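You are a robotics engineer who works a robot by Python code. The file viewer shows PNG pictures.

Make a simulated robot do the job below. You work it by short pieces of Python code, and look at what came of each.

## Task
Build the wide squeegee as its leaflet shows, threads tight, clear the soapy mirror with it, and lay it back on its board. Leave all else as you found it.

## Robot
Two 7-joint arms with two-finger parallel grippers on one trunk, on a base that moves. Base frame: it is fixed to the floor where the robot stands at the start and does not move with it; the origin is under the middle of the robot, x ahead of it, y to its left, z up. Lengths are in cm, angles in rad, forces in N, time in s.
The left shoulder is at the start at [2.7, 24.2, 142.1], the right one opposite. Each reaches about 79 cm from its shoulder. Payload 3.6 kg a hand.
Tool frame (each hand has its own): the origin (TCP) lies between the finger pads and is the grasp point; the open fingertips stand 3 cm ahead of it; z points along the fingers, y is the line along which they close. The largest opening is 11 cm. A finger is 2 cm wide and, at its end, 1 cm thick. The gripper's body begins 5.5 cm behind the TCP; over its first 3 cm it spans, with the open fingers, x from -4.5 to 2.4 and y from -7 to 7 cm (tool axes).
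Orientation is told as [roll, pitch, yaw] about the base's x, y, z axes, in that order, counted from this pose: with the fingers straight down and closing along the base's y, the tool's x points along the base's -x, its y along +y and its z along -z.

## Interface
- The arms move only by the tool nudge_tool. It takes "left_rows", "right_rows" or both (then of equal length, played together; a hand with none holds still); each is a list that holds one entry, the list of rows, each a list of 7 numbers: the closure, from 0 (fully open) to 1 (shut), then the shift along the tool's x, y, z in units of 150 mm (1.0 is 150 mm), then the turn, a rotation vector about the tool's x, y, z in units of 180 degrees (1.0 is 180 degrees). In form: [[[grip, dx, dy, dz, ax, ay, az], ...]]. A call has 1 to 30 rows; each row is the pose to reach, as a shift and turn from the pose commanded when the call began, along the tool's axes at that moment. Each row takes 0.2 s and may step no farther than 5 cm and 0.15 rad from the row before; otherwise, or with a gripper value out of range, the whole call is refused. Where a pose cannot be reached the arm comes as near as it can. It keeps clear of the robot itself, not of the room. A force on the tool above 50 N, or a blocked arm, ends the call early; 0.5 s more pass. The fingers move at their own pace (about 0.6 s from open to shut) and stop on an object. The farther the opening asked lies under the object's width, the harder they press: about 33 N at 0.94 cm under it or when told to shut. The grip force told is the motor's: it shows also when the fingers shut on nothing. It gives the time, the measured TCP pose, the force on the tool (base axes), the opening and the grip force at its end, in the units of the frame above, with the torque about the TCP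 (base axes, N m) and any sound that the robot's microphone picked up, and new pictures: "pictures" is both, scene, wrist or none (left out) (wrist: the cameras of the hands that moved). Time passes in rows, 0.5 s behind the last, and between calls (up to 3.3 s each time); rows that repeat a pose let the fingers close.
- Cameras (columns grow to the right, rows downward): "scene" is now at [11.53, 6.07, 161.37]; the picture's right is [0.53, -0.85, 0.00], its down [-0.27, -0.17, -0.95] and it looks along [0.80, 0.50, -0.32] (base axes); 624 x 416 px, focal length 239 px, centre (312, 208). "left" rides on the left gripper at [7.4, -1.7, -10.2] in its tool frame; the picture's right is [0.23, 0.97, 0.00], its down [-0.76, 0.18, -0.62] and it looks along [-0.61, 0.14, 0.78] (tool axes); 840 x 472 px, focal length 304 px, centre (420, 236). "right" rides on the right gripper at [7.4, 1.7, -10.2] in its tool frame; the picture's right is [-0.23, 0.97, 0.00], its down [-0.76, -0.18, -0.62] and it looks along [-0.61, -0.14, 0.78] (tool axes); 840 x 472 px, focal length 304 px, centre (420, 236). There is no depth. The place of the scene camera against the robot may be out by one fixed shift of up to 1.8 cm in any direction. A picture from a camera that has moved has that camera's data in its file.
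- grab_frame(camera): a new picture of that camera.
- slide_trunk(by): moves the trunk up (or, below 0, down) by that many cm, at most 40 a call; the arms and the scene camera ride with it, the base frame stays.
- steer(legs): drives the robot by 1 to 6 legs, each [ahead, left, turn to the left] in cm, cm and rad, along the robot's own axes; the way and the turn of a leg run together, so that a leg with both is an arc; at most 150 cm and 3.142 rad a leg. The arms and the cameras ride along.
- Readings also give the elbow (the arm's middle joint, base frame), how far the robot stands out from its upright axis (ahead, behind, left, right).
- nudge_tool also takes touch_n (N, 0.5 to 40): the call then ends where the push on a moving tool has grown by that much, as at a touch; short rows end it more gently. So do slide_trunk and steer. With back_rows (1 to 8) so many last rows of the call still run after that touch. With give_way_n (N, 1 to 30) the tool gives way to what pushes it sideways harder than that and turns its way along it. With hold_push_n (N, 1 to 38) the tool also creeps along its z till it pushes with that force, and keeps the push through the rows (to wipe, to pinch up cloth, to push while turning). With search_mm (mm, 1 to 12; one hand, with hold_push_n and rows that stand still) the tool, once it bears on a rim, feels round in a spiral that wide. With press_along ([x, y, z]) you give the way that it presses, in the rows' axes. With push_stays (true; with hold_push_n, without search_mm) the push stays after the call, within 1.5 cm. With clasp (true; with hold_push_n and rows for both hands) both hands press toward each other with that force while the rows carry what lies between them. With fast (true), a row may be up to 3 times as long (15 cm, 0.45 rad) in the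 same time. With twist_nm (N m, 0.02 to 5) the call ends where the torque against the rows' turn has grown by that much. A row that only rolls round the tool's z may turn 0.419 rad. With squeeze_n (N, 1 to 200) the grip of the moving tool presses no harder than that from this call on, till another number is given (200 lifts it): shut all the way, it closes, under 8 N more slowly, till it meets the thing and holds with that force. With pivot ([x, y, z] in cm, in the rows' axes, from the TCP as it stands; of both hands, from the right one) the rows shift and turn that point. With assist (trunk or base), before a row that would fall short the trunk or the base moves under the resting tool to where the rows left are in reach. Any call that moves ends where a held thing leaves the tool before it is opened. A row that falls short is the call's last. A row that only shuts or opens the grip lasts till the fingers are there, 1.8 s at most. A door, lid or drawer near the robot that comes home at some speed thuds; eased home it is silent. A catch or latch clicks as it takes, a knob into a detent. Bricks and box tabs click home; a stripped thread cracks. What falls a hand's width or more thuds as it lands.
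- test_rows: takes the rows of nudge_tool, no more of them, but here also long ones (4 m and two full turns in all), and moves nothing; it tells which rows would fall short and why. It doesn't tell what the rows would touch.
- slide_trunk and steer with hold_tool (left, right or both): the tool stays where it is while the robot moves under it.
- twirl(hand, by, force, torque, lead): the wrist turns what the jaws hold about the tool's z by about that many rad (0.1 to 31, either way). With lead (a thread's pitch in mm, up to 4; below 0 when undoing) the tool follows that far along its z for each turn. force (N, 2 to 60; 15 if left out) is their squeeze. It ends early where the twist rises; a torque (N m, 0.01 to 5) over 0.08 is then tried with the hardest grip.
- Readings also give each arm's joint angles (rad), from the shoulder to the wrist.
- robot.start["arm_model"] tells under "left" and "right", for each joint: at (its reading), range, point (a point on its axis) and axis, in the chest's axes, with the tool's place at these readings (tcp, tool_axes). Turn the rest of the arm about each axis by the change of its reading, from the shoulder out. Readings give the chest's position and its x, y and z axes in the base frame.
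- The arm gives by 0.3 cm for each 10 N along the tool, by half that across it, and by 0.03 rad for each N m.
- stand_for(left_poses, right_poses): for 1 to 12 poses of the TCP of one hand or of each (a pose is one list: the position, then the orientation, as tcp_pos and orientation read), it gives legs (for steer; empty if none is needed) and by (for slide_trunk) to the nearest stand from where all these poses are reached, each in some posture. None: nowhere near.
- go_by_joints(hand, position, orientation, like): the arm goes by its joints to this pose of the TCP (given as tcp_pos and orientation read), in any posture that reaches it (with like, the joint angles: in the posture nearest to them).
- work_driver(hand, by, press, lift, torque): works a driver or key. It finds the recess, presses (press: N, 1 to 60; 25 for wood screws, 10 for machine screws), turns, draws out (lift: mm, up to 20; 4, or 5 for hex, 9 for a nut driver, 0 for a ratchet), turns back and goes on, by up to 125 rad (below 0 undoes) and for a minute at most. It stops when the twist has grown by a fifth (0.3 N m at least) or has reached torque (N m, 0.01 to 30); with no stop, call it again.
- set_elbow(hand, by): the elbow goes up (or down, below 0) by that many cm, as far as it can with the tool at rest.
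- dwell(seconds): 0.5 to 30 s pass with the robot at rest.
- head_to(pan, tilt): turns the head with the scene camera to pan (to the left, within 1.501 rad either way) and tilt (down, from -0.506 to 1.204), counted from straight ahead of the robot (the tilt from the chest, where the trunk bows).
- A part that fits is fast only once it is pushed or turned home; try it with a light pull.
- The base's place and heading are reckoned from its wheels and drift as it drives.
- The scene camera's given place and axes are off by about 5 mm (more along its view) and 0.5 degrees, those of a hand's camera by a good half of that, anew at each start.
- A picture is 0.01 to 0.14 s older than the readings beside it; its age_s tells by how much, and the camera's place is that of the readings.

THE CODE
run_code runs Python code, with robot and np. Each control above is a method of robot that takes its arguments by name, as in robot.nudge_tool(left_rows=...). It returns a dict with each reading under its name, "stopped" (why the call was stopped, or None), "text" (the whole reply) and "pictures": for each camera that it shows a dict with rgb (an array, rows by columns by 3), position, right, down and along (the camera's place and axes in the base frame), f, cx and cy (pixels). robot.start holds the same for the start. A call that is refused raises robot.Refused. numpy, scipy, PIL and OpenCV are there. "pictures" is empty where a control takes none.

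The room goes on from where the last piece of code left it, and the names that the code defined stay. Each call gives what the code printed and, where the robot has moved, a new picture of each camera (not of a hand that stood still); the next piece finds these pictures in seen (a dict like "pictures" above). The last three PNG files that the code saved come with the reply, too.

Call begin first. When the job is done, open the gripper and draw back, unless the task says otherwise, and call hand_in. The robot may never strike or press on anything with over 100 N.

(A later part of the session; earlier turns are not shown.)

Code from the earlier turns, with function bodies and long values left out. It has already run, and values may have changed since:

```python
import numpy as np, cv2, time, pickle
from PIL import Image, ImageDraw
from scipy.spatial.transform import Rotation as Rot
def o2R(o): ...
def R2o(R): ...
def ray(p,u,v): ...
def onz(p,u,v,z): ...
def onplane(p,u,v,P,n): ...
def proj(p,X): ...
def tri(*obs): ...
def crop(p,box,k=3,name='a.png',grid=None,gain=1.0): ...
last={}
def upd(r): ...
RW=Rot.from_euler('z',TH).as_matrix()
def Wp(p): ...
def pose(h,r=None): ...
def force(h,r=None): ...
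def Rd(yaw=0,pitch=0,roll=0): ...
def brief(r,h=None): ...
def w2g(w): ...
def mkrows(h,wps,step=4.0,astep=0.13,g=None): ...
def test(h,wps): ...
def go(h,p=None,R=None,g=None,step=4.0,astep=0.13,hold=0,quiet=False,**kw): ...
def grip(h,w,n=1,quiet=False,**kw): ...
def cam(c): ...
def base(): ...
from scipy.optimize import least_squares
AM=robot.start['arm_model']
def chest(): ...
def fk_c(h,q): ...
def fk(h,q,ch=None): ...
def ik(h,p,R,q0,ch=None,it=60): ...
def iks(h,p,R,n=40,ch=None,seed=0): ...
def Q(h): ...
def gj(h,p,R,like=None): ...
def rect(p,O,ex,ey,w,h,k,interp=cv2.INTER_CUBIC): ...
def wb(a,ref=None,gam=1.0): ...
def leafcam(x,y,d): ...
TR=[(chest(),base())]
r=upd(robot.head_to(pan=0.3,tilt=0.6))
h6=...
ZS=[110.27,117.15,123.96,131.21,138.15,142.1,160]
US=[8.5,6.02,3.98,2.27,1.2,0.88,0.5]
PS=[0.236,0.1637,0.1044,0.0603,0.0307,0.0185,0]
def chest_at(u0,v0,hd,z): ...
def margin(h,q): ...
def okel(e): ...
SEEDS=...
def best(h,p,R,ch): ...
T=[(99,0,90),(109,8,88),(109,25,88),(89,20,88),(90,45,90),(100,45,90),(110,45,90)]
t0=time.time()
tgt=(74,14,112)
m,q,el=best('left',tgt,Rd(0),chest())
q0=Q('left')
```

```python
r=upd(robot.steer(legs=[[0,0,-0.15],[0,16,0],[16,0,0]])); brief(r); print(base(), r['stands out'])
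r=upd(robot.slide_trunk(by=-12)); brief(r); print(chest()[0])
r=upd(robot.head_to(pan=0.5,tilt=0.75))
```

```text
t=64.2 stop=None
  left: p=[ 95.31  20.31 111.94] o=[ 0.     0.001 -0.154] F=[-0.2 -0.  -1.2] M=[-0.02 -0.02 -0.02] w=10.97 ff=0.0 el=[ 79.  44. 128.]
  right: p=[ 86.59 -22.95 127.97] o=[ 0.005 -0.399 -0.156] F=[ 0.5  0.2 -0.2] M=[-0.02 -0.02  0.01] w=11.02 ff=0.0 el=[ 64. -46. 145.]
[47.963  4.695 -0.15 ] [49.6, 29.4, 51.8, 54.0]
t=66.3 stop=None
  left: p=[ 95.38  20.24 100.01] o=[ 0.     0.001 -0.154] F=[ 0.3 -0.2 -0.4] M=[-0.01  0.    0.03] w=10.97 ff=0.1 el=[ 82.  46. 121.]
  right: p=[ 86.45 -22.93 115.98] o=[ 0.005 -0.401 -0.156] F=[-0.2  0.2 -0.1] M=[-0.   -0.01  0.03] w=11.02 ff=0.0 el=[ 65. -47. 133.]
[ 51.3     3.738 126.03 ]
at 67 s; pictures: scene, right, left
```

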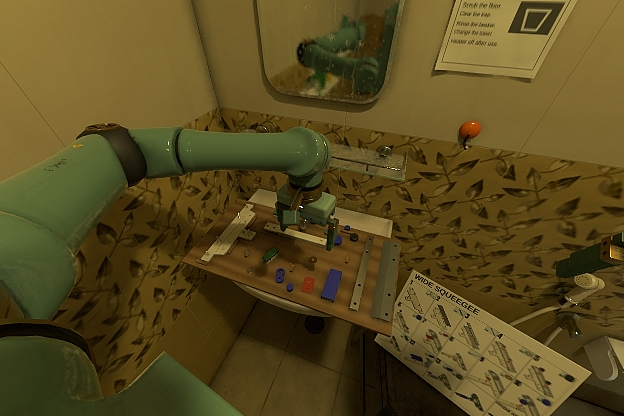

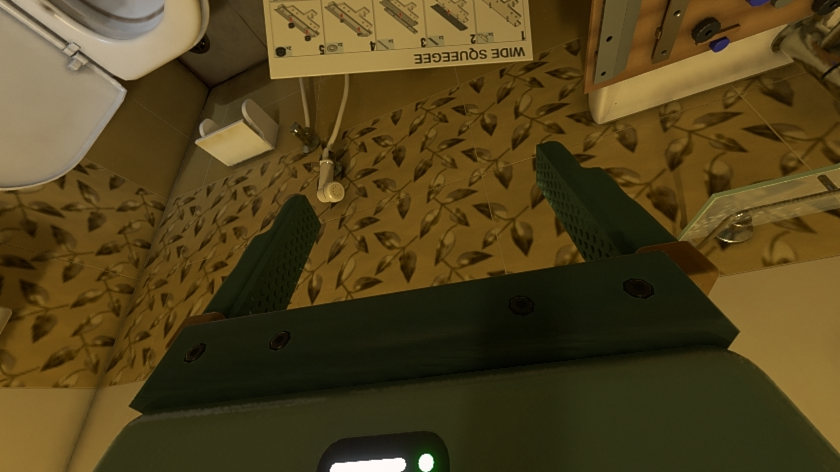

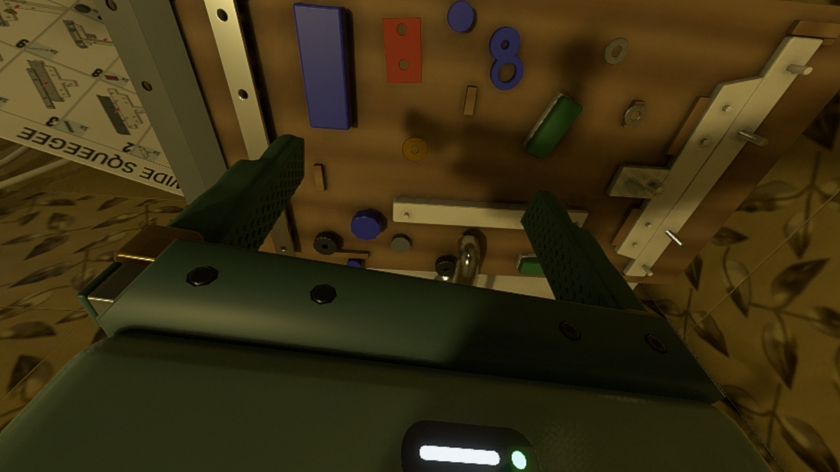

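```python
h7=r'''
def snap(c,dw=0.5):
    if dw: upd(robot.dwell(seconds=dw))
    return cam(c)
'''
open('h7.py','w').write(h7); exec(h7)
SV=[]
plan=[((95,20,100),Rd(0)),((91,10,98),Rd(-0.3)),((97,6,97),Rd(-0.6,-0.1)),((100,12,97),Rd(0,-0.15)),((92,18,95),Rd(0.5)),((91,28,97),Rd(0.0,0.1)),((98,34,98),Rd(0.2,-0.15)),((92,38,97),Rd(0.6)),((97,38,97),Rd(1.2)),((94,30,96),Rd(1.5)),((95,22,98),Rd(0.9,0,0.0))]
test('left',plan)
for p,R in plan[:4]:
    go('left',p,R,step=3,hold=2); A=snap('left'); SV.append(A); print(A['tp'],R2o(A['tR']))
for i in (1,2,3): crop(SV[i],(0,0,840,320),1.8,f'v{i}.png',gain=1.5)
```

```text
every row is in reach
t=68.2 stop=None
  left: p=[95.02 19.99 99.93] o=[-0.001  0.004 -0.004] F=[ 0.5 -0.5  0.9] M=[ 0.03 -0.04  0.  ] w=10.97 ff=0.1 el=[ 82.  46. 121.]
[95.017 19.983 99.92 ] [ 0.001  0.003 -0.005]
t=70.1 stop=None
  left: p=[90.92  9.9  98.09] o=[ 0.002 -0.003 -0.298] F=[0.4 0.4 0.7] M=[-0.03 -0.02  0.01] w=10.97 ff=0.2 el=[ 86.  38. 119.]
[90.923  9.879 98.09 ] [ 0.002 -0.003 -0.298]
t=71.8 stop=None
  left: p=[97.06  6.02 97.07] o=[-0.001 -0.097 -0.601] F=[ 0.8 -0.4 -0.6] M=[-0.01  0.03  0.01] w=10.97 ff=0.1 el=[ 86.  34. 117.]
[97.075  6.023 97.07 ] [ 0.  -0.1 -0.6]
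t=74.0 stop=None
  left: p=[99.96 12.1  96.82] o=[ 0.002 -0.149 -0.   ] F=[-0.5 -1.3 -0.1] M=[0.01 0.01 0.02] w=10.97 ff=0.0 el=[ 85.  38. 118.]
[99.964 12.082 96.83 ] [ 0.002 -0.149 -0.   ]
at 75 s; pictures: scene, left, v1.png, v2.png, v3.png
```

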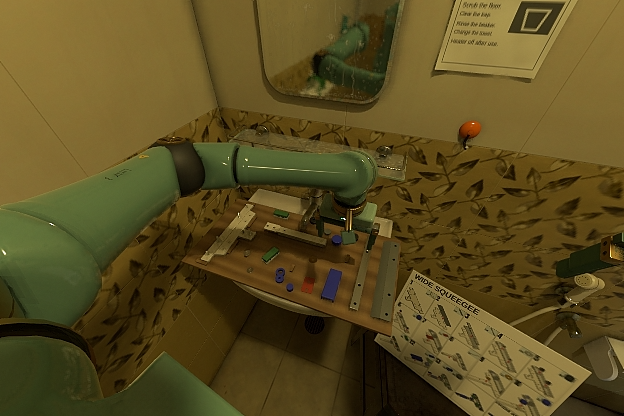

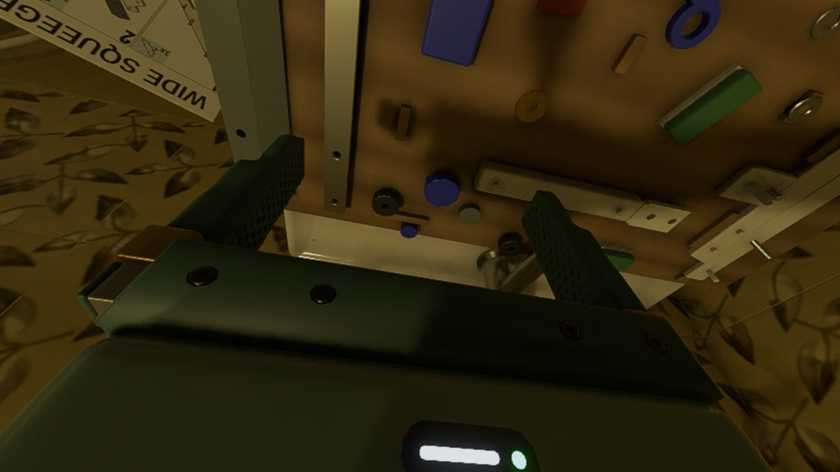

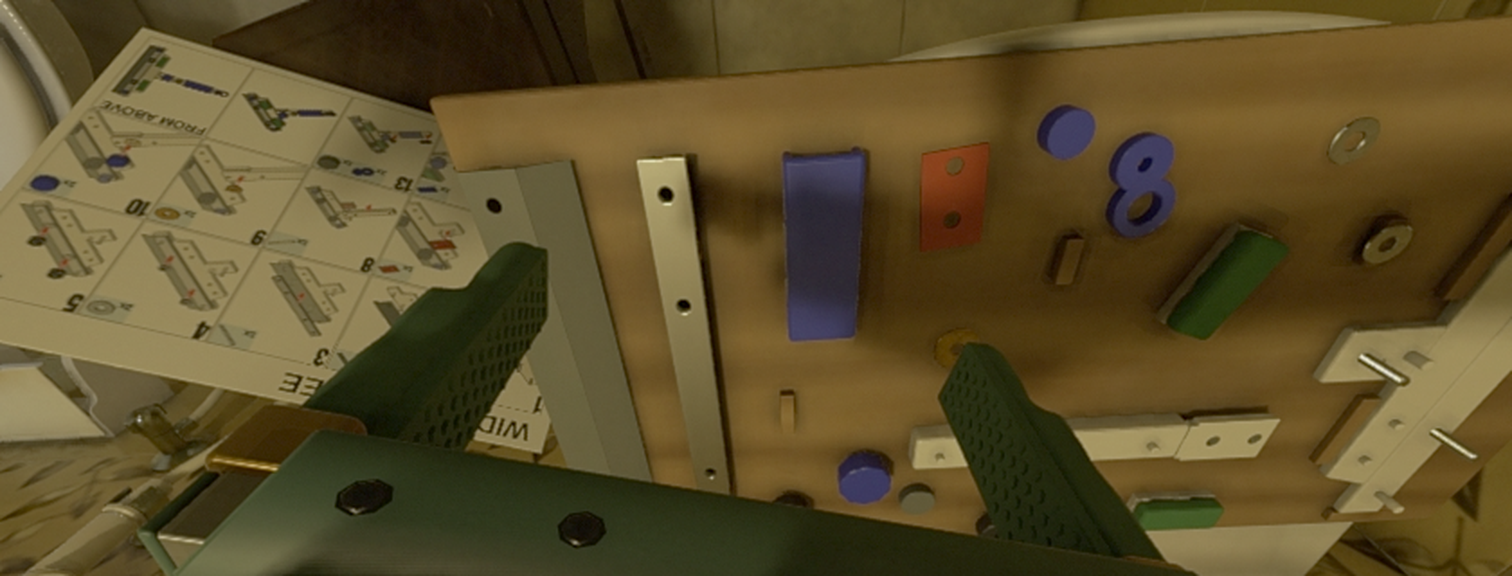

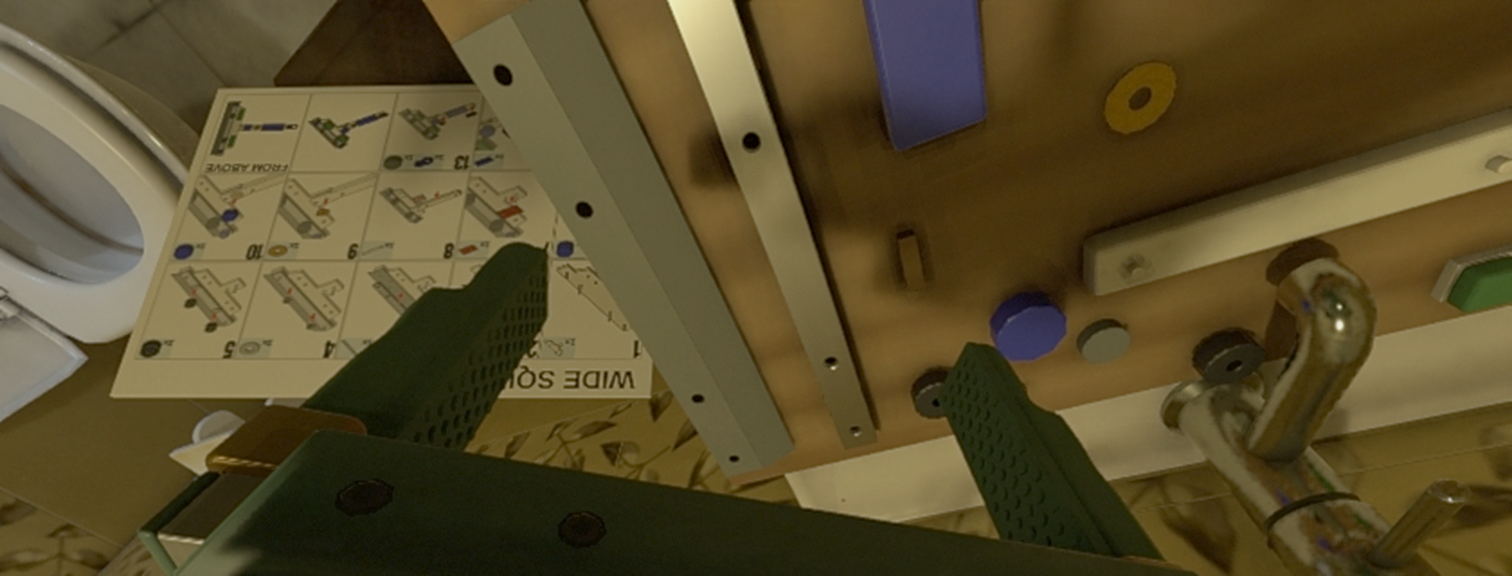

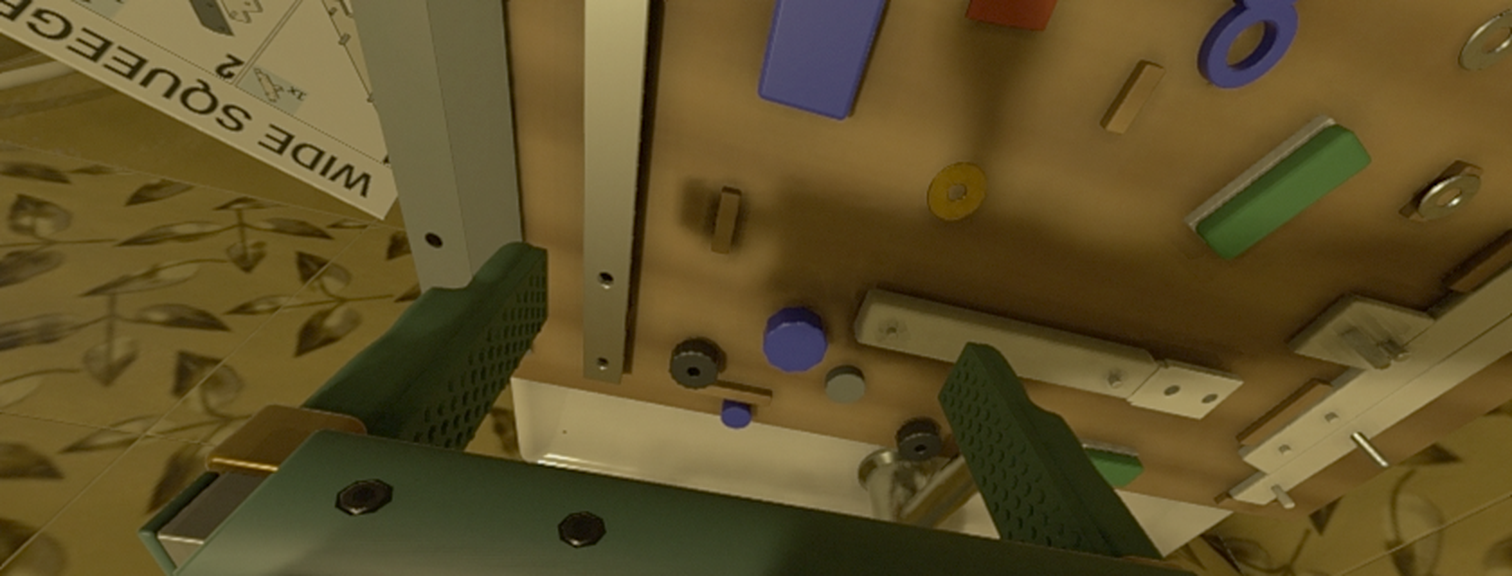

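```python
for p,R in plan[4:8]:
    go('left',p,R,step=3,hold=2); A=snap('left'); SV.append(A)
    if last['left_elbow'] and (RW.T@np.array(last['left_elbow']))[1]>52: print('elbow near wall'); break
for i in (5,6,7):
    if i<len(SV): crop(SV[i],(0,0,840,320),1.8,f'v{i}.png',gain=1.5)
print(Q('left'),last['stands out'])
```

```text
t=76.1 stop=None
  left: p=[91.93 18.05 95.02] o=[-0.004  0.001  0.502] F=[ 0.4 -0.5  0.1] M=[0.03 0.01 0.02] w=10.97 ff=0.1 el=[ 82.  45. 118.]
t=78.0 stop=None
  left: p=[91.09 27.9  96.96] o=[-0.007  0.102  0.001] F=[-0.1  0.3 -0.1] M=[0.03 0.01 0.02] w=10.97 ff=0.0 el=[ 76.  51. 120.]
t=79.9 stop=None
  left: p=[98.04 34.09 98.13] o=[ 0.004 -0.154  0.193] F=[ 0.2  0.7 -0.5] M=[-0.03  0.02 -0.03] w=10.97 ff=0.0 el=[ 74.  53. 121.]
elbow near wall
[ 1.297  1.199 -1.422  1.899  1.733 -1.628  1.562] [48.6, 29.4, 59.0, 54.5]
at 80 s; pictures: scene, left, v5.png, v6.png
```

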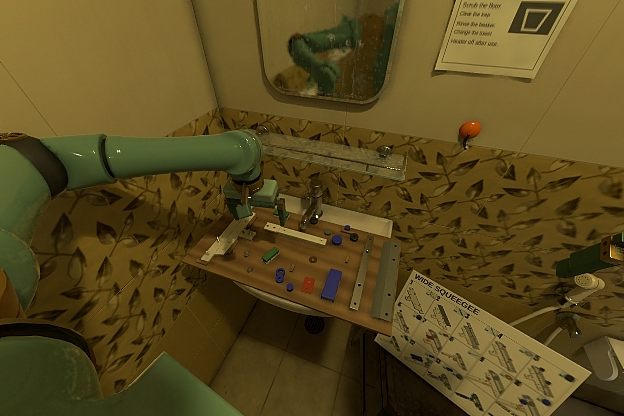

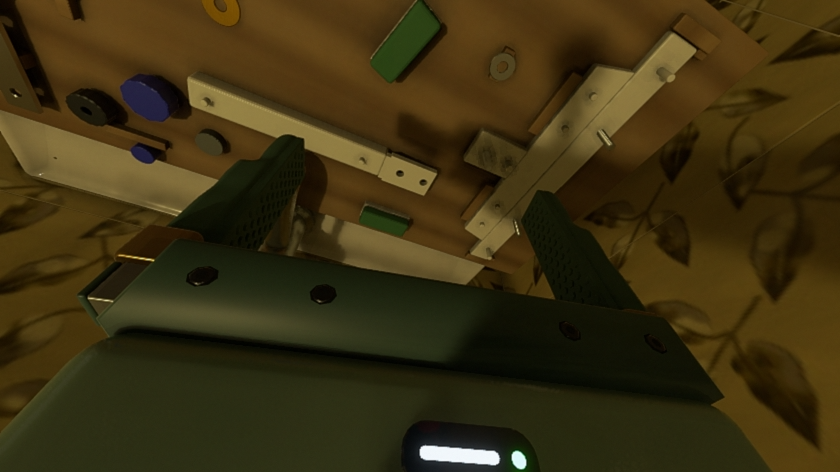

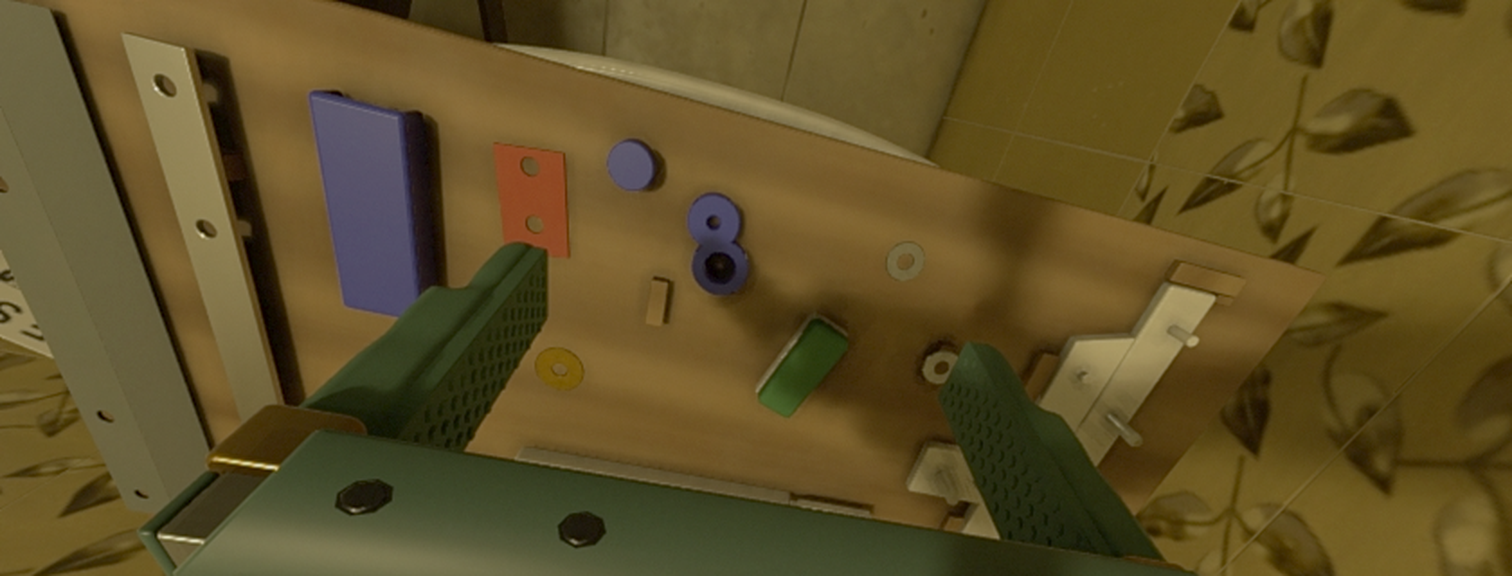

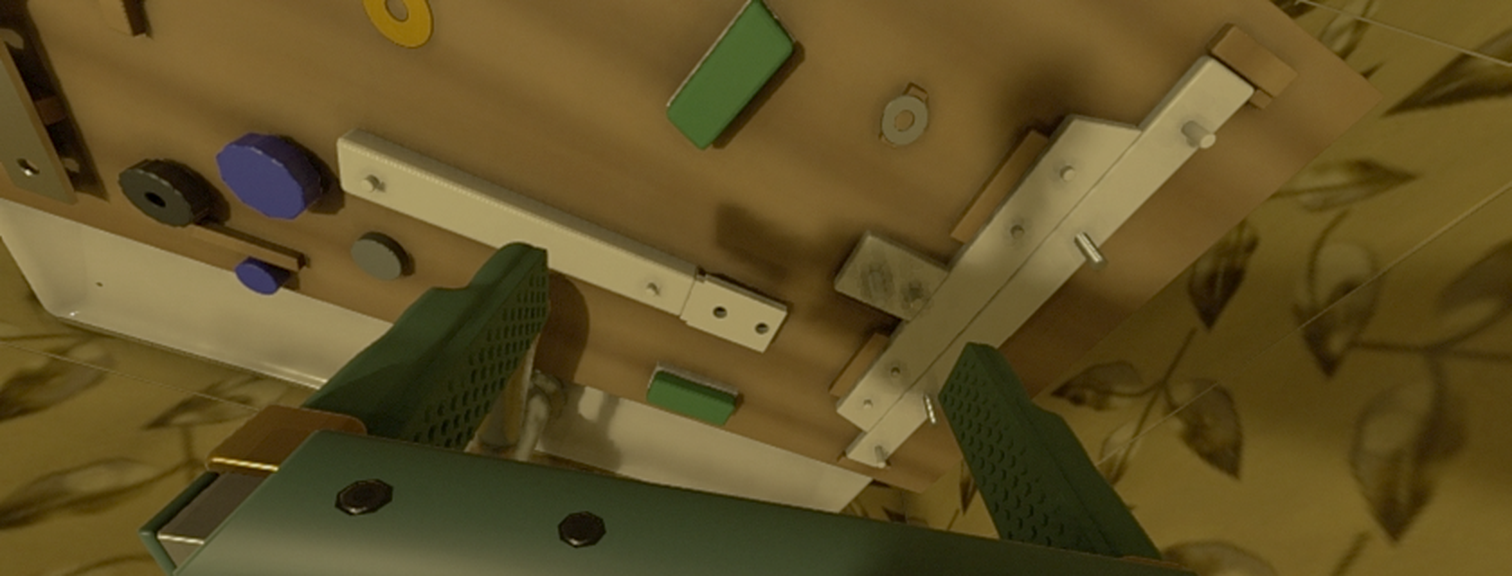

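```python
r=upd(robot.set_elbow(hand='left',by=-16)); brief(r,'left'); print(Q('left'),last['stands out'])
go('left',(95,34,98),Rd(0.4),step=3,hold=2); print(Q('left')); SV.append(snap('left'))
```

```text
t=82.2 stop=None
  left: p=[98.   34.06 98.09] o=[ 0.002 -0.153  0.196] F=[ 0.5  0.9 -0.5] M=[0.01 0.02 0.01] w=10.97 ff=0.0 el=[ 72.  46. 105.]
[ 0.485  0.744 -0.215  1.899  1.754 -2.496  1.707] [48.6, 29.4, 52.4, 54.5]
t=83.1 stop=None
  left: p=[95.06 33.94 97.91] o=[-0.    -0.002  0.405] F=[ 0.3 -0.8  0.4] M=[ 0.03 -0.01  0.02] w=10.97 ff=0.1 el=[ 72.  49. 109.]
[ 0.545  0.908 -0.379  1.904  1.981 -2.438  2.018]
at 84 s; pictures: scene, left
```

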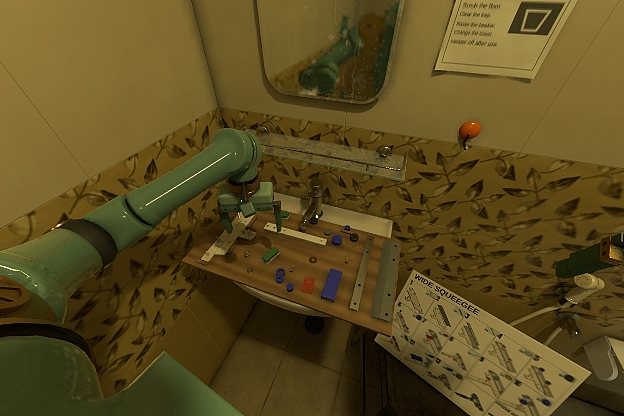

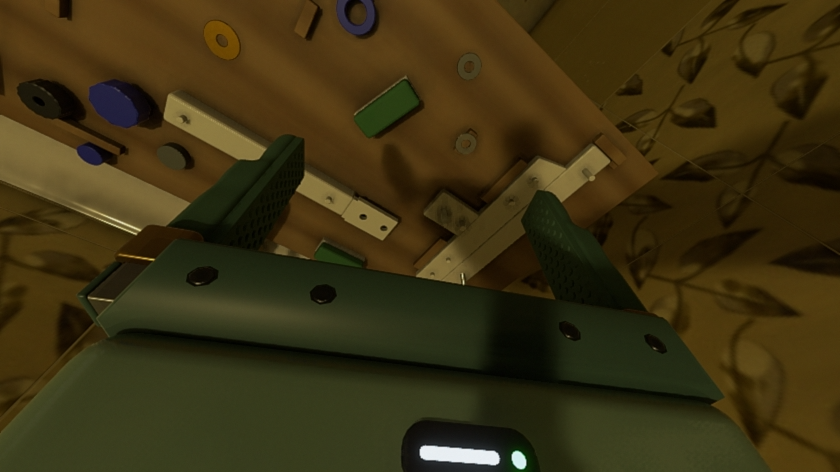

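```python
h8=r'''
def elb(h): return RW.T@np.array(last[h+'_elbow'])
def guard(lim=50.5):
    e=elb('left')
    if e[1]>lim:
        by=-min(8,max(0,e[2]-100))
        if by<-1:
            r=upd(robot.set_elbow(hand='left',by=by)); print('   elbow',e.round(),'->',elb('left').round(),r['stopped'] or '')
def mv(h,p=None,R=None,seg=9,aseg=0.6,hold=2,quiet=False,**kw):
    p0,Ra=pose(h); p=p0 if p is None else np.array(p,float); R=Ra if R is None else R
    rv=Rot.from_matrix(Ra.T@R).as_rotvec()
    n=int(max(1,np.ceil(np.linalg.norm(p-p0)/seg),np.ceil(np.linalg.norm(rv)/aseg)))
    for i in range(1,n+1):
        if h=='left': guard()
        r=go(h,p0+(p-p0)*i/n,Ra@Rot.from_rotvec(rv*i/n).as_matrix(),step=kw.pop('step',3) if i==n else kw.get('step',3),hold=hold if i==n else 0,quiet=True if i<n else quiet,**{k:v for k,v in kw.items() if k!='step'})
        if r['stopped']: return r
        pe=np.linalg.norm(pose(h)[0]-(p0+(p-p0)*i/n))
        if pe>1.0: print('FELL SHORT',pe,Q(h)); brief(r,h); r['stopped']='short'; return r
    return r
def top(p,z,box,k=40,name=None,gain=1.0,grid=1,lab=True):
    # box: u0,u1,v0,v1 ; picture up = +u, left = +v
    u0,u1,v0,v1=box
    a=rect(p,(u1,v1,z),(0,-1,0),(-1,0,0),v1-v0,u1-u0,k)
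    if gain!=1: a=np.clip(255*(a/255.)**(1/gain),0,255).astype(np.uint8)
    im=Image.fromarray(a)
    if grid:
        d=ImageDraw.Draw(im)
        for v in np.arange(np.ceil(v0/grid)*grid,v1,grid):
            X=(v1-v)*k; d.line([(X,0),(X,7)],fill=(0,255,255)); d.text((X-6,8),f'{v:g}',fill=(0,255,255))
        for u in np.arange(np.ceil(u0/grid)*grid,u1,grid):
            Y=(u1-u)*k; d.line([(0,Y),(7,Y)],fill=(0,255,255)); d.text((9,Y-5),f'{u:g}',fill=(0,255,255))
    if name: im.save(name)
    return im
def tile(ims,cols,name):
    w=max(i.width for i in ims); hh=max(i.height for i in ims); rows=(len(ims)+cols-1)//cols
    o=Image.new('RGB',(w*cols,hh*rows))
    for i,m in enumerate(ims): o.paste(m,((i%cols)*w,(i//cols)*hh))
    o.save(name); return o
'''
open('h8.py','w').write(h8); exec(h8)
for p,R in [((97,36,97),Rd(1.2)),((94,28,96),Rd(1.4)),((92,20,96),Rd(1.0)),((94,26,95),Rd(-0.5)),((97,36,95),Rd(-0.7)),((98,40,96),Rd(-0.1))]:
    r=mv('left',p,R); SV.append(snap('left')); print(Q('left'))
    if r['stopped']: break
print(tri((SV[0],414.5,148),(SV[2],633,54),(SV[3],532,106),(SV[5],311,205),(SV[7],222,39)))
top(SV[0],84.2,(84,116,-4,56),25,'a.png',1.5,2)
top(SV[8],84.2,(84,116,-4,56),25,'b.png',1.5,2)
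```

```text
t=86.1 stop=None
  left: p=[96.82 36.01 96.9 ] o=[-0.008 -0.002  1.199] F=[0.3 0.3 0.9] M=[ 0.    0.01 -0.01] w=10.97 ff=0.1 el=[ 72.  50. 110.]
[ 0.574  0.944 -0.424  1.798  1.88  -2.279  2.62 ]
t=88.1 stop=None
  left: p=[93.97 28.1  96.18] o=[0.004 0.003 1.402] F=[ 0.5 -0.4  0.1] M=[0.02 0.02 0.  ] w=10.97 ff=0.0 el=[ 75.  50. 115.]
[ 0.92   1.023 -1.004  1.941  1.857 -1.976  3.007]
t=90.0 stop=None
  left: p=[92.15 19.85 95.85] o=[ 0.001 -0.003  0.995] F=[ 0.2  0.7 -0.5] M=[0.04 0.   0.02] w=10.97 ff=0.0 el=[ 79.  45. 113.]
[ 0.984  0.829 -1.105  1.991  1.852 -2.086  2.889]
t=94.2 stop=None
  left: p=[94.02 25.89 95.03] o=[ 0.01  -0.001 -0.502] F=[ 0.7  0.3 -0.3] M=[0.01 0.01 0.02] w=10.97 ff=0.1 el=[ 76.  48. 111.]
[ 0.812  0.906 -0.873  1.936  1.829 -2.124  1.199]
t=96.4 stop=None
  left: p=[96.9  35.97 94.99] o=[-0.005 -0.004 -0.701] F=[ 0.5 -0.1  0.4] M=[ 0.02 -0.02 -0.03] w=10.97 ff=0.1 el=[ 72.  51. 113.]
[ 0.695  1.049 -0.681  1.766  1.826 -2.012  0.62 ]
   elbow [ 72.  51. 113.] -> [ 71.  46. 106.] 
t=100.2 stop=None
  left: p=[98.17 40.12 95.99] o=[-0.005  0.006 -0.103] F=[ 0.3 -0.4  0. ] M=[-0.    0.04  0.  ] w=10.97 ff=0.1 el=[ 71.  49. 108.]
[ 0.511  0.871 -0.246  1.672  1.841 -2.374  1.187]
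(array([98.855, 20.045, 83.236]), [0.6, 0.21, 0.13, 0.13, 0.24])
at 101 s; pictures: scene, left, a.png, b.png
```

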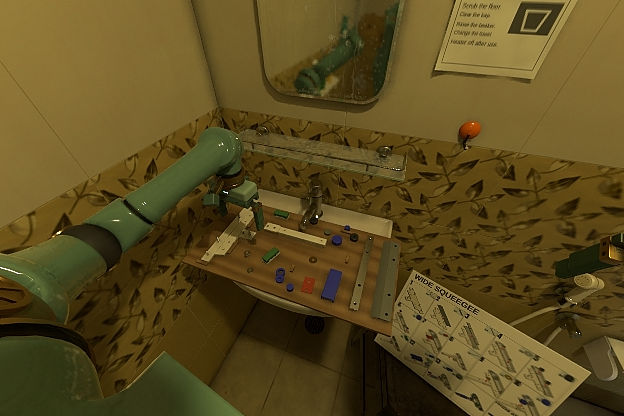

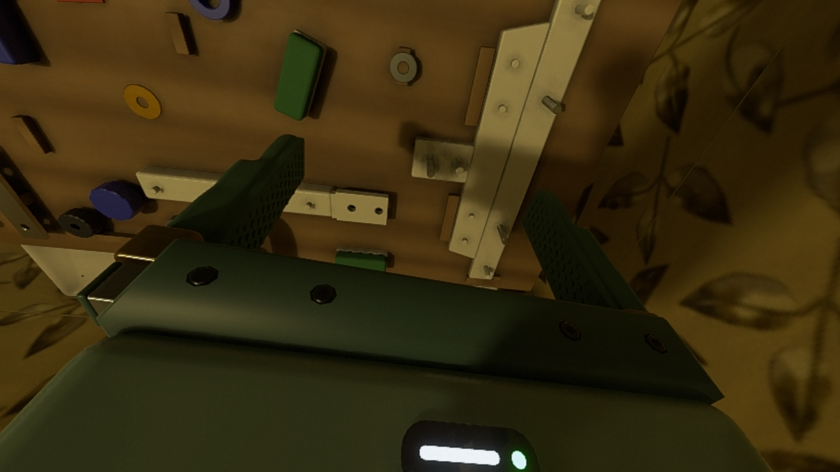

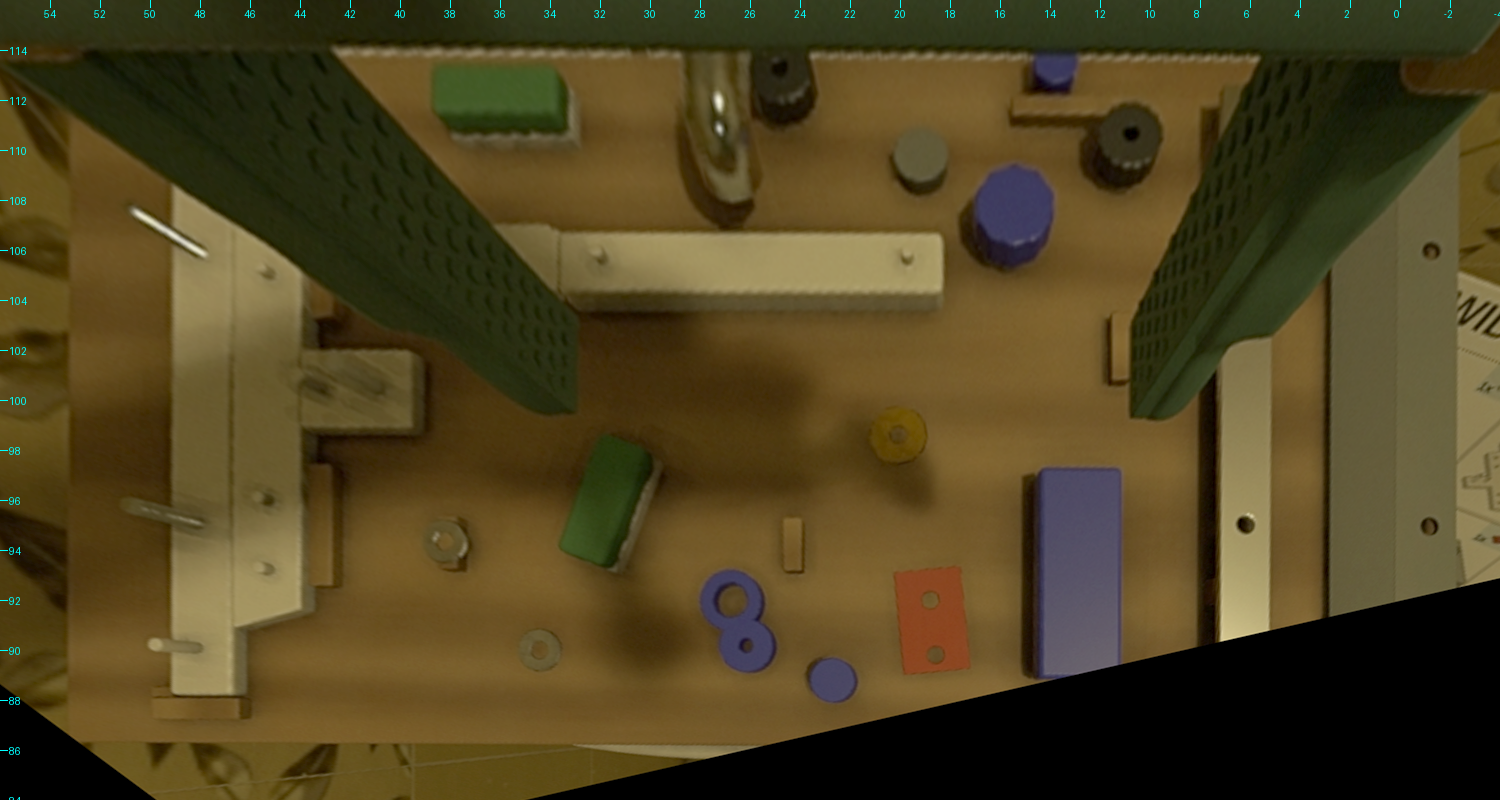

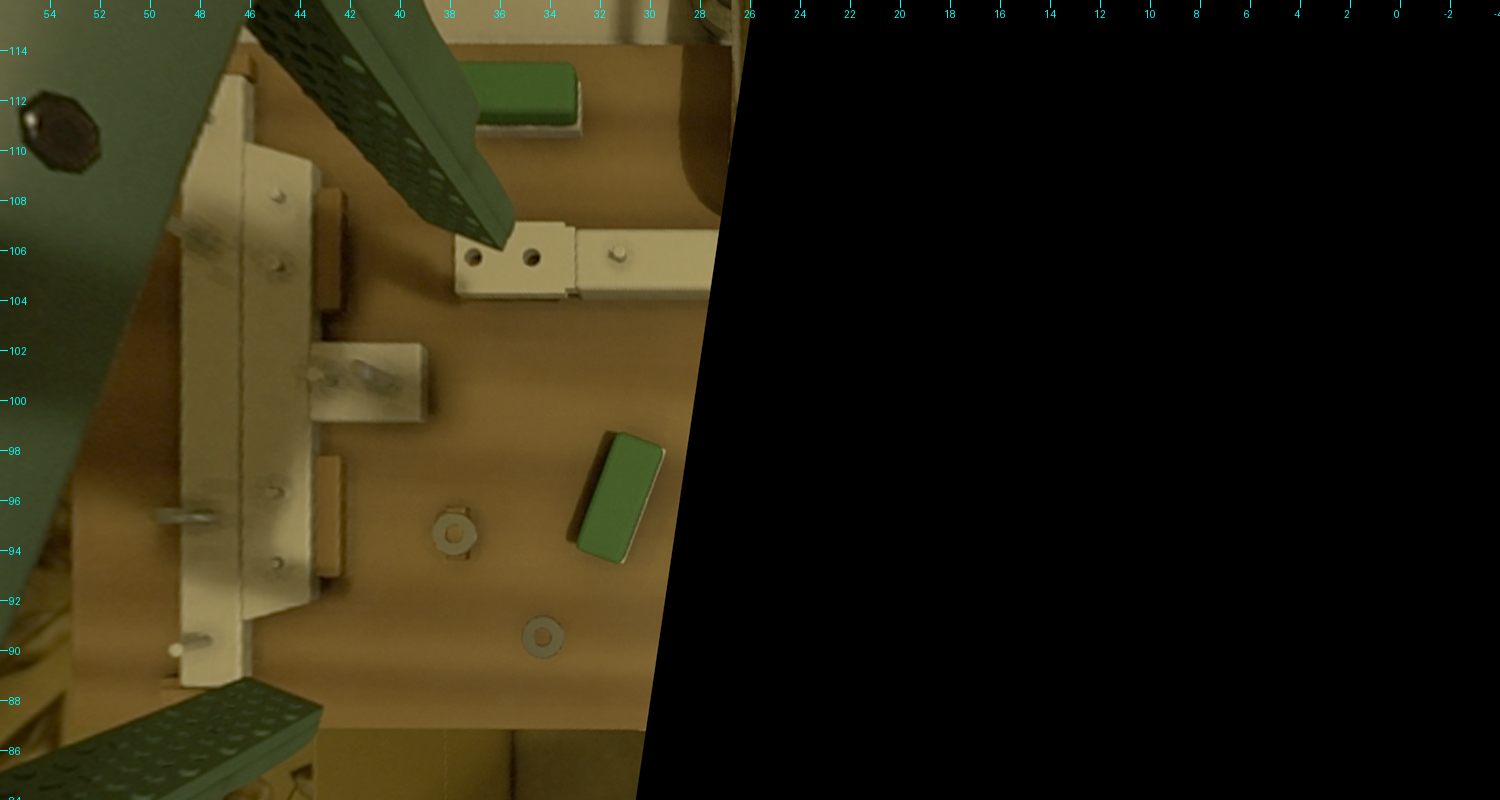

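```python
h9=r'''
from scipy.ndimage import map_coordinates, gaussian_filter
def samp(p,X,img=None):
    uv=proj(p,X)-0.5; img=p.get('_f') if img is None else img
    if img is None:
        img=np.sqrt(p['rgb'].astype(np.float32)/255); p['_f']=img
    sh=uv.shape[:-1]; m=uv.reshape(-1,2).astype(np.float32); n=len(m); W=1024; pad=(-n)%W
    m=np.vstack([m,np.zeros((pad,2),np.float32)]).reshape(-1,W,2)
    return cv2.remap(img,m[...,0],m[...,1],cv2.INTER_CUBIC).reshape(-1,3)[:n].reshape(sh+(3,))
def circ(p,C,r,srch=0.5,ex=(1,0,0),ey=(0,1,0),ang=None,fixr=False,win=0.12,show=False):
    C=np.array(C,float); ex=np.array(ex,float); ey=np.array(ey,float)
    A=np.linspace(0,2*np.pi,48,endpoint=False) if ang is None else np.array(ang)
    D=np.cos(A)[:,None]*ex+np.sin(A)[:,None]*ey
    if srch>0:
        g=np.arange(-srch,srch+1e-6,0.04); G=g[:,None,None]*ex+g[None,:,None]*ey
        X=C+G[:,:,None,:]
        d=samp(p,X+D*(r+0.07))-samp(p,X+D*(r-0.07))
        sc=np.sqrt(np.linalg.norm(d,axis=-1)).mean(-1)**2+np.linalg.norm(d.mean(2),axis=-1)*0.5
        i,j=np.unravel_index(sc.argmax(),sc.shape); C=C+G[i,j]
    rr=r
    for it in range(3):
        t=np.arange(-win,win+1e-6,0.01)
        P=C+D[:,None,:]*(rr+t)[None,:,None]
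        e=np.linalg.norm(samp(p,P+D[:,None,:]*0.035)-samp(p,P-D[:,None,:]*0.035),axis=-1)
        k=e.argmax(1); em=e.max(1); w=np.clip(e-0.7*em[:,None],0,None)*(np.abs(t[None,:]-t[k][:,None])<0.06); tt=(w*t).sum(1)/(w.sum(1)+1e-9)
        W=np.minimum(em/np.median(em),1.0)*((k>0)&(k<len(t)-1))
        M=np.c_[np.cos(A),np.sin(A),np.ones(len(A))]; y=tt
        if fixr: M=M[:,:2]
        ww=W.copy()
        for _ in range(6):
            x=np.linalg.lstsq(M*ww[:,None],y*ww,rcond=None)[0]; res=y-M@x; ww=W/np.sqrt(1+(res/0.015)**2)
        C=C+x[0]*ex+x[1]*ey
        if not fixr: rr+=x[2]
    q=float(np.mean((np.abs(res)<0.025)&(W>0.3)))
    return dict(C=C,r=rr,q=q,uv=proj(p,C),e=float(np.median(em)))
MASK={'left':np.array([(0,472),(0,430),(75,300),(115,225),(165,220),(230,158),(262,150),(275,130),(308,130),(308,185),(272,252),(555,292),(518,220),(535,186),(558,186),(602,230),(650,305),(680,315),(730,400),(840,450),(840,472)],np.int32),
 'right':np.array([(0,472),(125,405),(175,312),(200,305),(245,235),(295,190),(325,220),(295,298),(578,258),(533,185),(532,140),(562,136),(610,165),(665,235),(700,238),(745,330),(840,400),(840,472)],np.int32)}
def vis(p,X,h='left',r=0.0):
    X=np.array(X,float)
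    if (X-p['position'])@p['along']<3: return False
    for d in ([(r,0,0),(-r,0,0),(0,r,0),(0,-r,0)] if r else [(0,0,0)]):
        u,v=proj(p,X+np.array(d))
        if not(2<u<838 and 2<v<470) or cv2.pointPolygonTest(MASK[h],(float(u),float(v)),False)>=0: return False
    return True
'''
open('h9.py','w').write(h9); exec(h9)
FE={'brass':((98.75,20.05,84.0),1.12),'wA':((90.3,34.4,84.0),0.85),'wB':((94.6,37.8,84.5),0.85),'g1':((92.15,18.8,84.0),0.35),'g2':((89.9,18.6,84.0),0.35),
'h1':((105.2,34.6,85.4),0.33),'h2':((105.2,36.9,85.4),0.3),'s1':((90.2,6.4,84.8),0.33),'s2':((95.0,6.4,84.8),0.33),'s3':((106,6.4,84.8),0.33),'s4':((110.8,6.4,84.8),0.33),
'b1':((90.2,-0.6,84.8),0.33),'b2':((95,-0.6,84.8),0.33),'b3':((106,-0.6,84.8),0.33),'cap':((88.9,22.7,85.1),0.92)}
OB=[]
for k,(C,r) in FE.items():
    for i,p in enumerate(SV):
        if vis(p,C,'left',r+0.3):
            f=circ(p,C,r,srch=0.7)
            if f['q']>0.6 and abs(f['r']-r)<0.08: OB.append((k,i,f['uv'],f))
    o=[x for x in OB if x[0]==k]
    if len(o)>1:
        X,e=tri(*[(SV[i],*uv) for _,i,uv,f in o]); print(k,X,[i for _,i,_,_ in o],e,np.round(np.median([f['r'] for *_,f in o]),3))
```

```text
brass [99.237 19.956 82.893] [2, 3, 4, 10, 11] [0.13, 0.22, 0.09, 0.25, 0.11] 1.155
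wA [90.16  34.892 83.096] [0, 1, 5, 7, 8, 9, 11] [0.21, 0.14, 0.13, 0.1, 0.33, 0.23, 0.2] 0.812
wB [94.584 38.488 83.255] [6, 7, 8, 9, 11, 13] [0.04, 0.11, 0.25, 0.11, 0.29, 0.27] 0.837
g1 [92.374 18.721 82.611] [0, 1, 4, 10] [0.14, 0.25, 0.1, 0.25] 0.315
g2 [89.999 18.431 82.901] [0, 1, 4, 5, 10, 11] [0.16, 0.19, 0.09, 0.09, 0.21, 0.03] 0.353
h1 [105.34   35.027  84.503] [1, 3, 6, 7, 13] [0.1, 0.07, 0.04, 0.22, 0.18] 0.313
h2 [105.462  37.456  84.34 ] [1, 3, 6, 7, 12, 13] [0.12, 0.08, 0.12, 0.27, 0.25, 0.15] 0.311
s1 [89.933  6.209 84.252] [1, 5, 11, 12] [0.06, 0.12, 0.07, 0.12] 0.311
s2 [94.948  6.213 84.514] [0, 1, 2, 4, 5] [0.08, 0.07, 0.06, 0.21, 0.02] 0.331
s3 [105.032   6.307  85.487] [2, 3, 4] [0.06, 0.04, 0.08] 0.303
s4 [111.057   5.98   84.359] [2, 3, 4, 6, 10] [0.14, 0.18, 0.13, 0.09, 0.25] 0.275
b1 [89.93  -1.089 84.295] [1, 2, 11] [0.05, 0.03, 0.03] 0.3
b2 [94.969 -1.119 84.291] [0, 2] [0.05, 0.05] 0.327
b3 [105.771  -1.18   84.434] [0, 2, 3, 4, 5] [0.09, 0.08, 0.11, 0.22, 0.06] 0.331
cap [88.884 22.503 83.945] [0, 1, 4, 5, 9, 10] [0.2, 0.24, 0.01, 0.08, 0.32, 0.19] 0.854
at 101 s; pictures: none, as the robot has not moved
```

```python
h10=r'''
CAL={'left':np.zeros(8),'right':np.zeros(8)}
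def fixp(p,x):
    raw=p.get('raw') or {k:p[k] for k in('position','right','down','along','f','cx','cy')}
    Rc=np.array([raw['right'],raw['down'],raw['along']]).T
    U,_,Vt=np.linalg.svd(Rc); Rc=U@Vt
    R2=Rc@Rot.from_rotvec(x[3:6]).as_matrix()
    q=dict(p); q.update(raw=raw,position=raw['position']+Rc@x[:3],right=R2[:,0],down=R2[:,1],along=R2[:,2],f=raw['f']*(1+x[6]))
    return q
def BA(views,obs,x0,pts,free=(0,1,2,3,4,5),k1=False):
    names=sorted(pts); free=list(free)+([7] if k1 else [])
    def unpack(z):
        x=np.array(x0,float); x[free]=z[:len(free)]; return x,dict(zip(names,z[len(free):].reshape(-1,3)))
    def res(z):
        x,P=unpack(z); V={i:fixp(views[i],x) for i in set(o[1] for o in obs)}; out=[]
        for k,i,uv,*_ in obs:
            pr=proj(V[i],P[k]); c=np.array([420,236]); d=(pr-c)/304
            out.append(c+304*d*(1+x[7]*(d@d))-uv)
        return np.array(out).ravel()
    z0=np.r_[np.array(x0)[free],np.array([pts[n] for n in names]).ravel()]
    s=least_squares(res,z0,loss='soft_l1',f_scale=0.5)
    x,P=unpack(s.x); r=res(s.x).reshape(-1,2)
    cov=np.linalg.pinv(s.jac.T@s.jac)*np.mean(np.minimum(r**2,1))
    return x,P,r,np.sqrt(np.diag(cov))[:len(free)]
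'''
open('h10.py','w').write(h10); exec(h10)
def collect(views,FE,x,srch,h='left'):
    OB=[]
    for k,(C,r) in FE.items():
        for i,p in enumerate(views):
            p=fixp(p,x)
            if vis(p,C,h,r+0.2):
                f=circ(p,C,r,srch=srch)
                if f['q']>0.65 and abs(f['r']-r)<0.06: OB.append((k,i,f['uv'],f))
    cnt={k:sum(o[0]==k for o in OB) for k in FE}
    return [o for o in OB if cnt[o[0]]>1]
pts={k:tri(*[(SV[i],*uv) for kk,i,uv,f in OB if kk==k])[0] for k in FE}
x,P,r,sd=BA(SV,OB,np.zeros(8),pts); print(x,sd,np.median(np.linalg.norm(r,axis=1)))
rad={k:np.median([o[3]['r'] for o in OB if o[0]==k]) for k in FE}
for it in range(2):
    FE={k:(P[k],rad[k]) for k in P}
    OB=collect(SV,FE,x,0.3); P={k:P[k] for k in set(o[0] for o in OB)}
    rad={k:np.median([o[3]['r'] for o in OB if o[0]==k]) for k in P}
    x,P,r,sd=BA(SV,OB,x,P); print(len(OB),x,sd,np.median(np.linalg.norm(r,axis=1)))
for k in sorted(P): print(k,P[k],round(rad[k],3))
for i in range(len(SV)): 
    rr=np.array([r[j] for j,o in enumerate(OB) if o[1]==i]); print(i,len(rr),rr.mean(0),rr.std(0))
x2,P2,r2,sd2=BA(SV,OB,x,P,free=range(7),k1=True); print(x2,sd2,np.median(np.linalg.norm(r2,axis=1)))
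```

```text
[-0.134  0.211  0.212 -0.002  0.001  0.001  0.     0.   ] [0.05  0.117 0.107 0.003 0.002 0.001] 0.6221583261076987
53 [-0.038  0.342  0.321  0.004 -0.001 -0.001  0.     0.   ] [0.08  0.209 0.171 0.005 0.003 0.002] 0.7267793129753098
57 [-0.058  0.24   0.36   0.001 -0.    -0.002  0.     0.   ] [0.071 0.181 0.165 0.004 0.003 0.002] 0.6694718848095483
b1 [90.314 -1.377 84.007] 0.303
b2 [95.578 -1.747 83.358] 0.344
b3 [106.369  -1.361  84.09 ] 0.332
cap [89.187 22.589 83.949] 0.891
g1 [92.577 18.674 83.089] 0.324
g2 [90.36  18.553 82.673] 0.368
h1 [105.772  35.121  84.26 ] 0.325
h2 [105.783  37.433  84.242] 0.326
s1 [90.3    6.177 84.276] 0.324
s2 [95.415  6.114 84.179] 0.337
s3 [105.971   6.223  84.67 ] 0.305
s4 [111.222   6.11   84.415] 0.268
wA [90.452 35.033 82.82 ] 0.852
wB [94.948 38.507 83.327] 0.877
0 7 [-0.944  0.147] [0.558 0.276]
1 8 [-0.106  0.053] [0.526 0.089]
2 5 [ 0.992 -0.174] [0.726 0.07 ]
3 5 [-0.269  0.492] [0.35  0.318]
4 7 [ 0.113 -0.315] [0.281 0.313]
5 4 [-0.023 -0.158] [0.216 0.294]
6 2 [ 0.52  -0.898] [0.078 0.011]
7 4 [ 1.121 -0.94 ] [0.524 0.315]
8 1 [-1.047  1.302] [0. 0.]
9 1 [-1.849  0.329] [0. 0.]
10 2 [ 0.148 -0.052] [0.074 0.117]
11 4 [ 0.267 -0.669] [0.255 0.419]
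12 4 [-0.322  1.049] [0.252 0.493]
13 3 [-0.018  2.394] [0.126 1.544]
[-0.042  0.233  0.453  0.001 -0.001 -0.002 -0.006  0.   ] [0.076 0.181 0.197 0.004 0.003 0.002 0.008 0.002] 0.6605671739563511
at 101 s; pictures: none, as the robot has not moved
```

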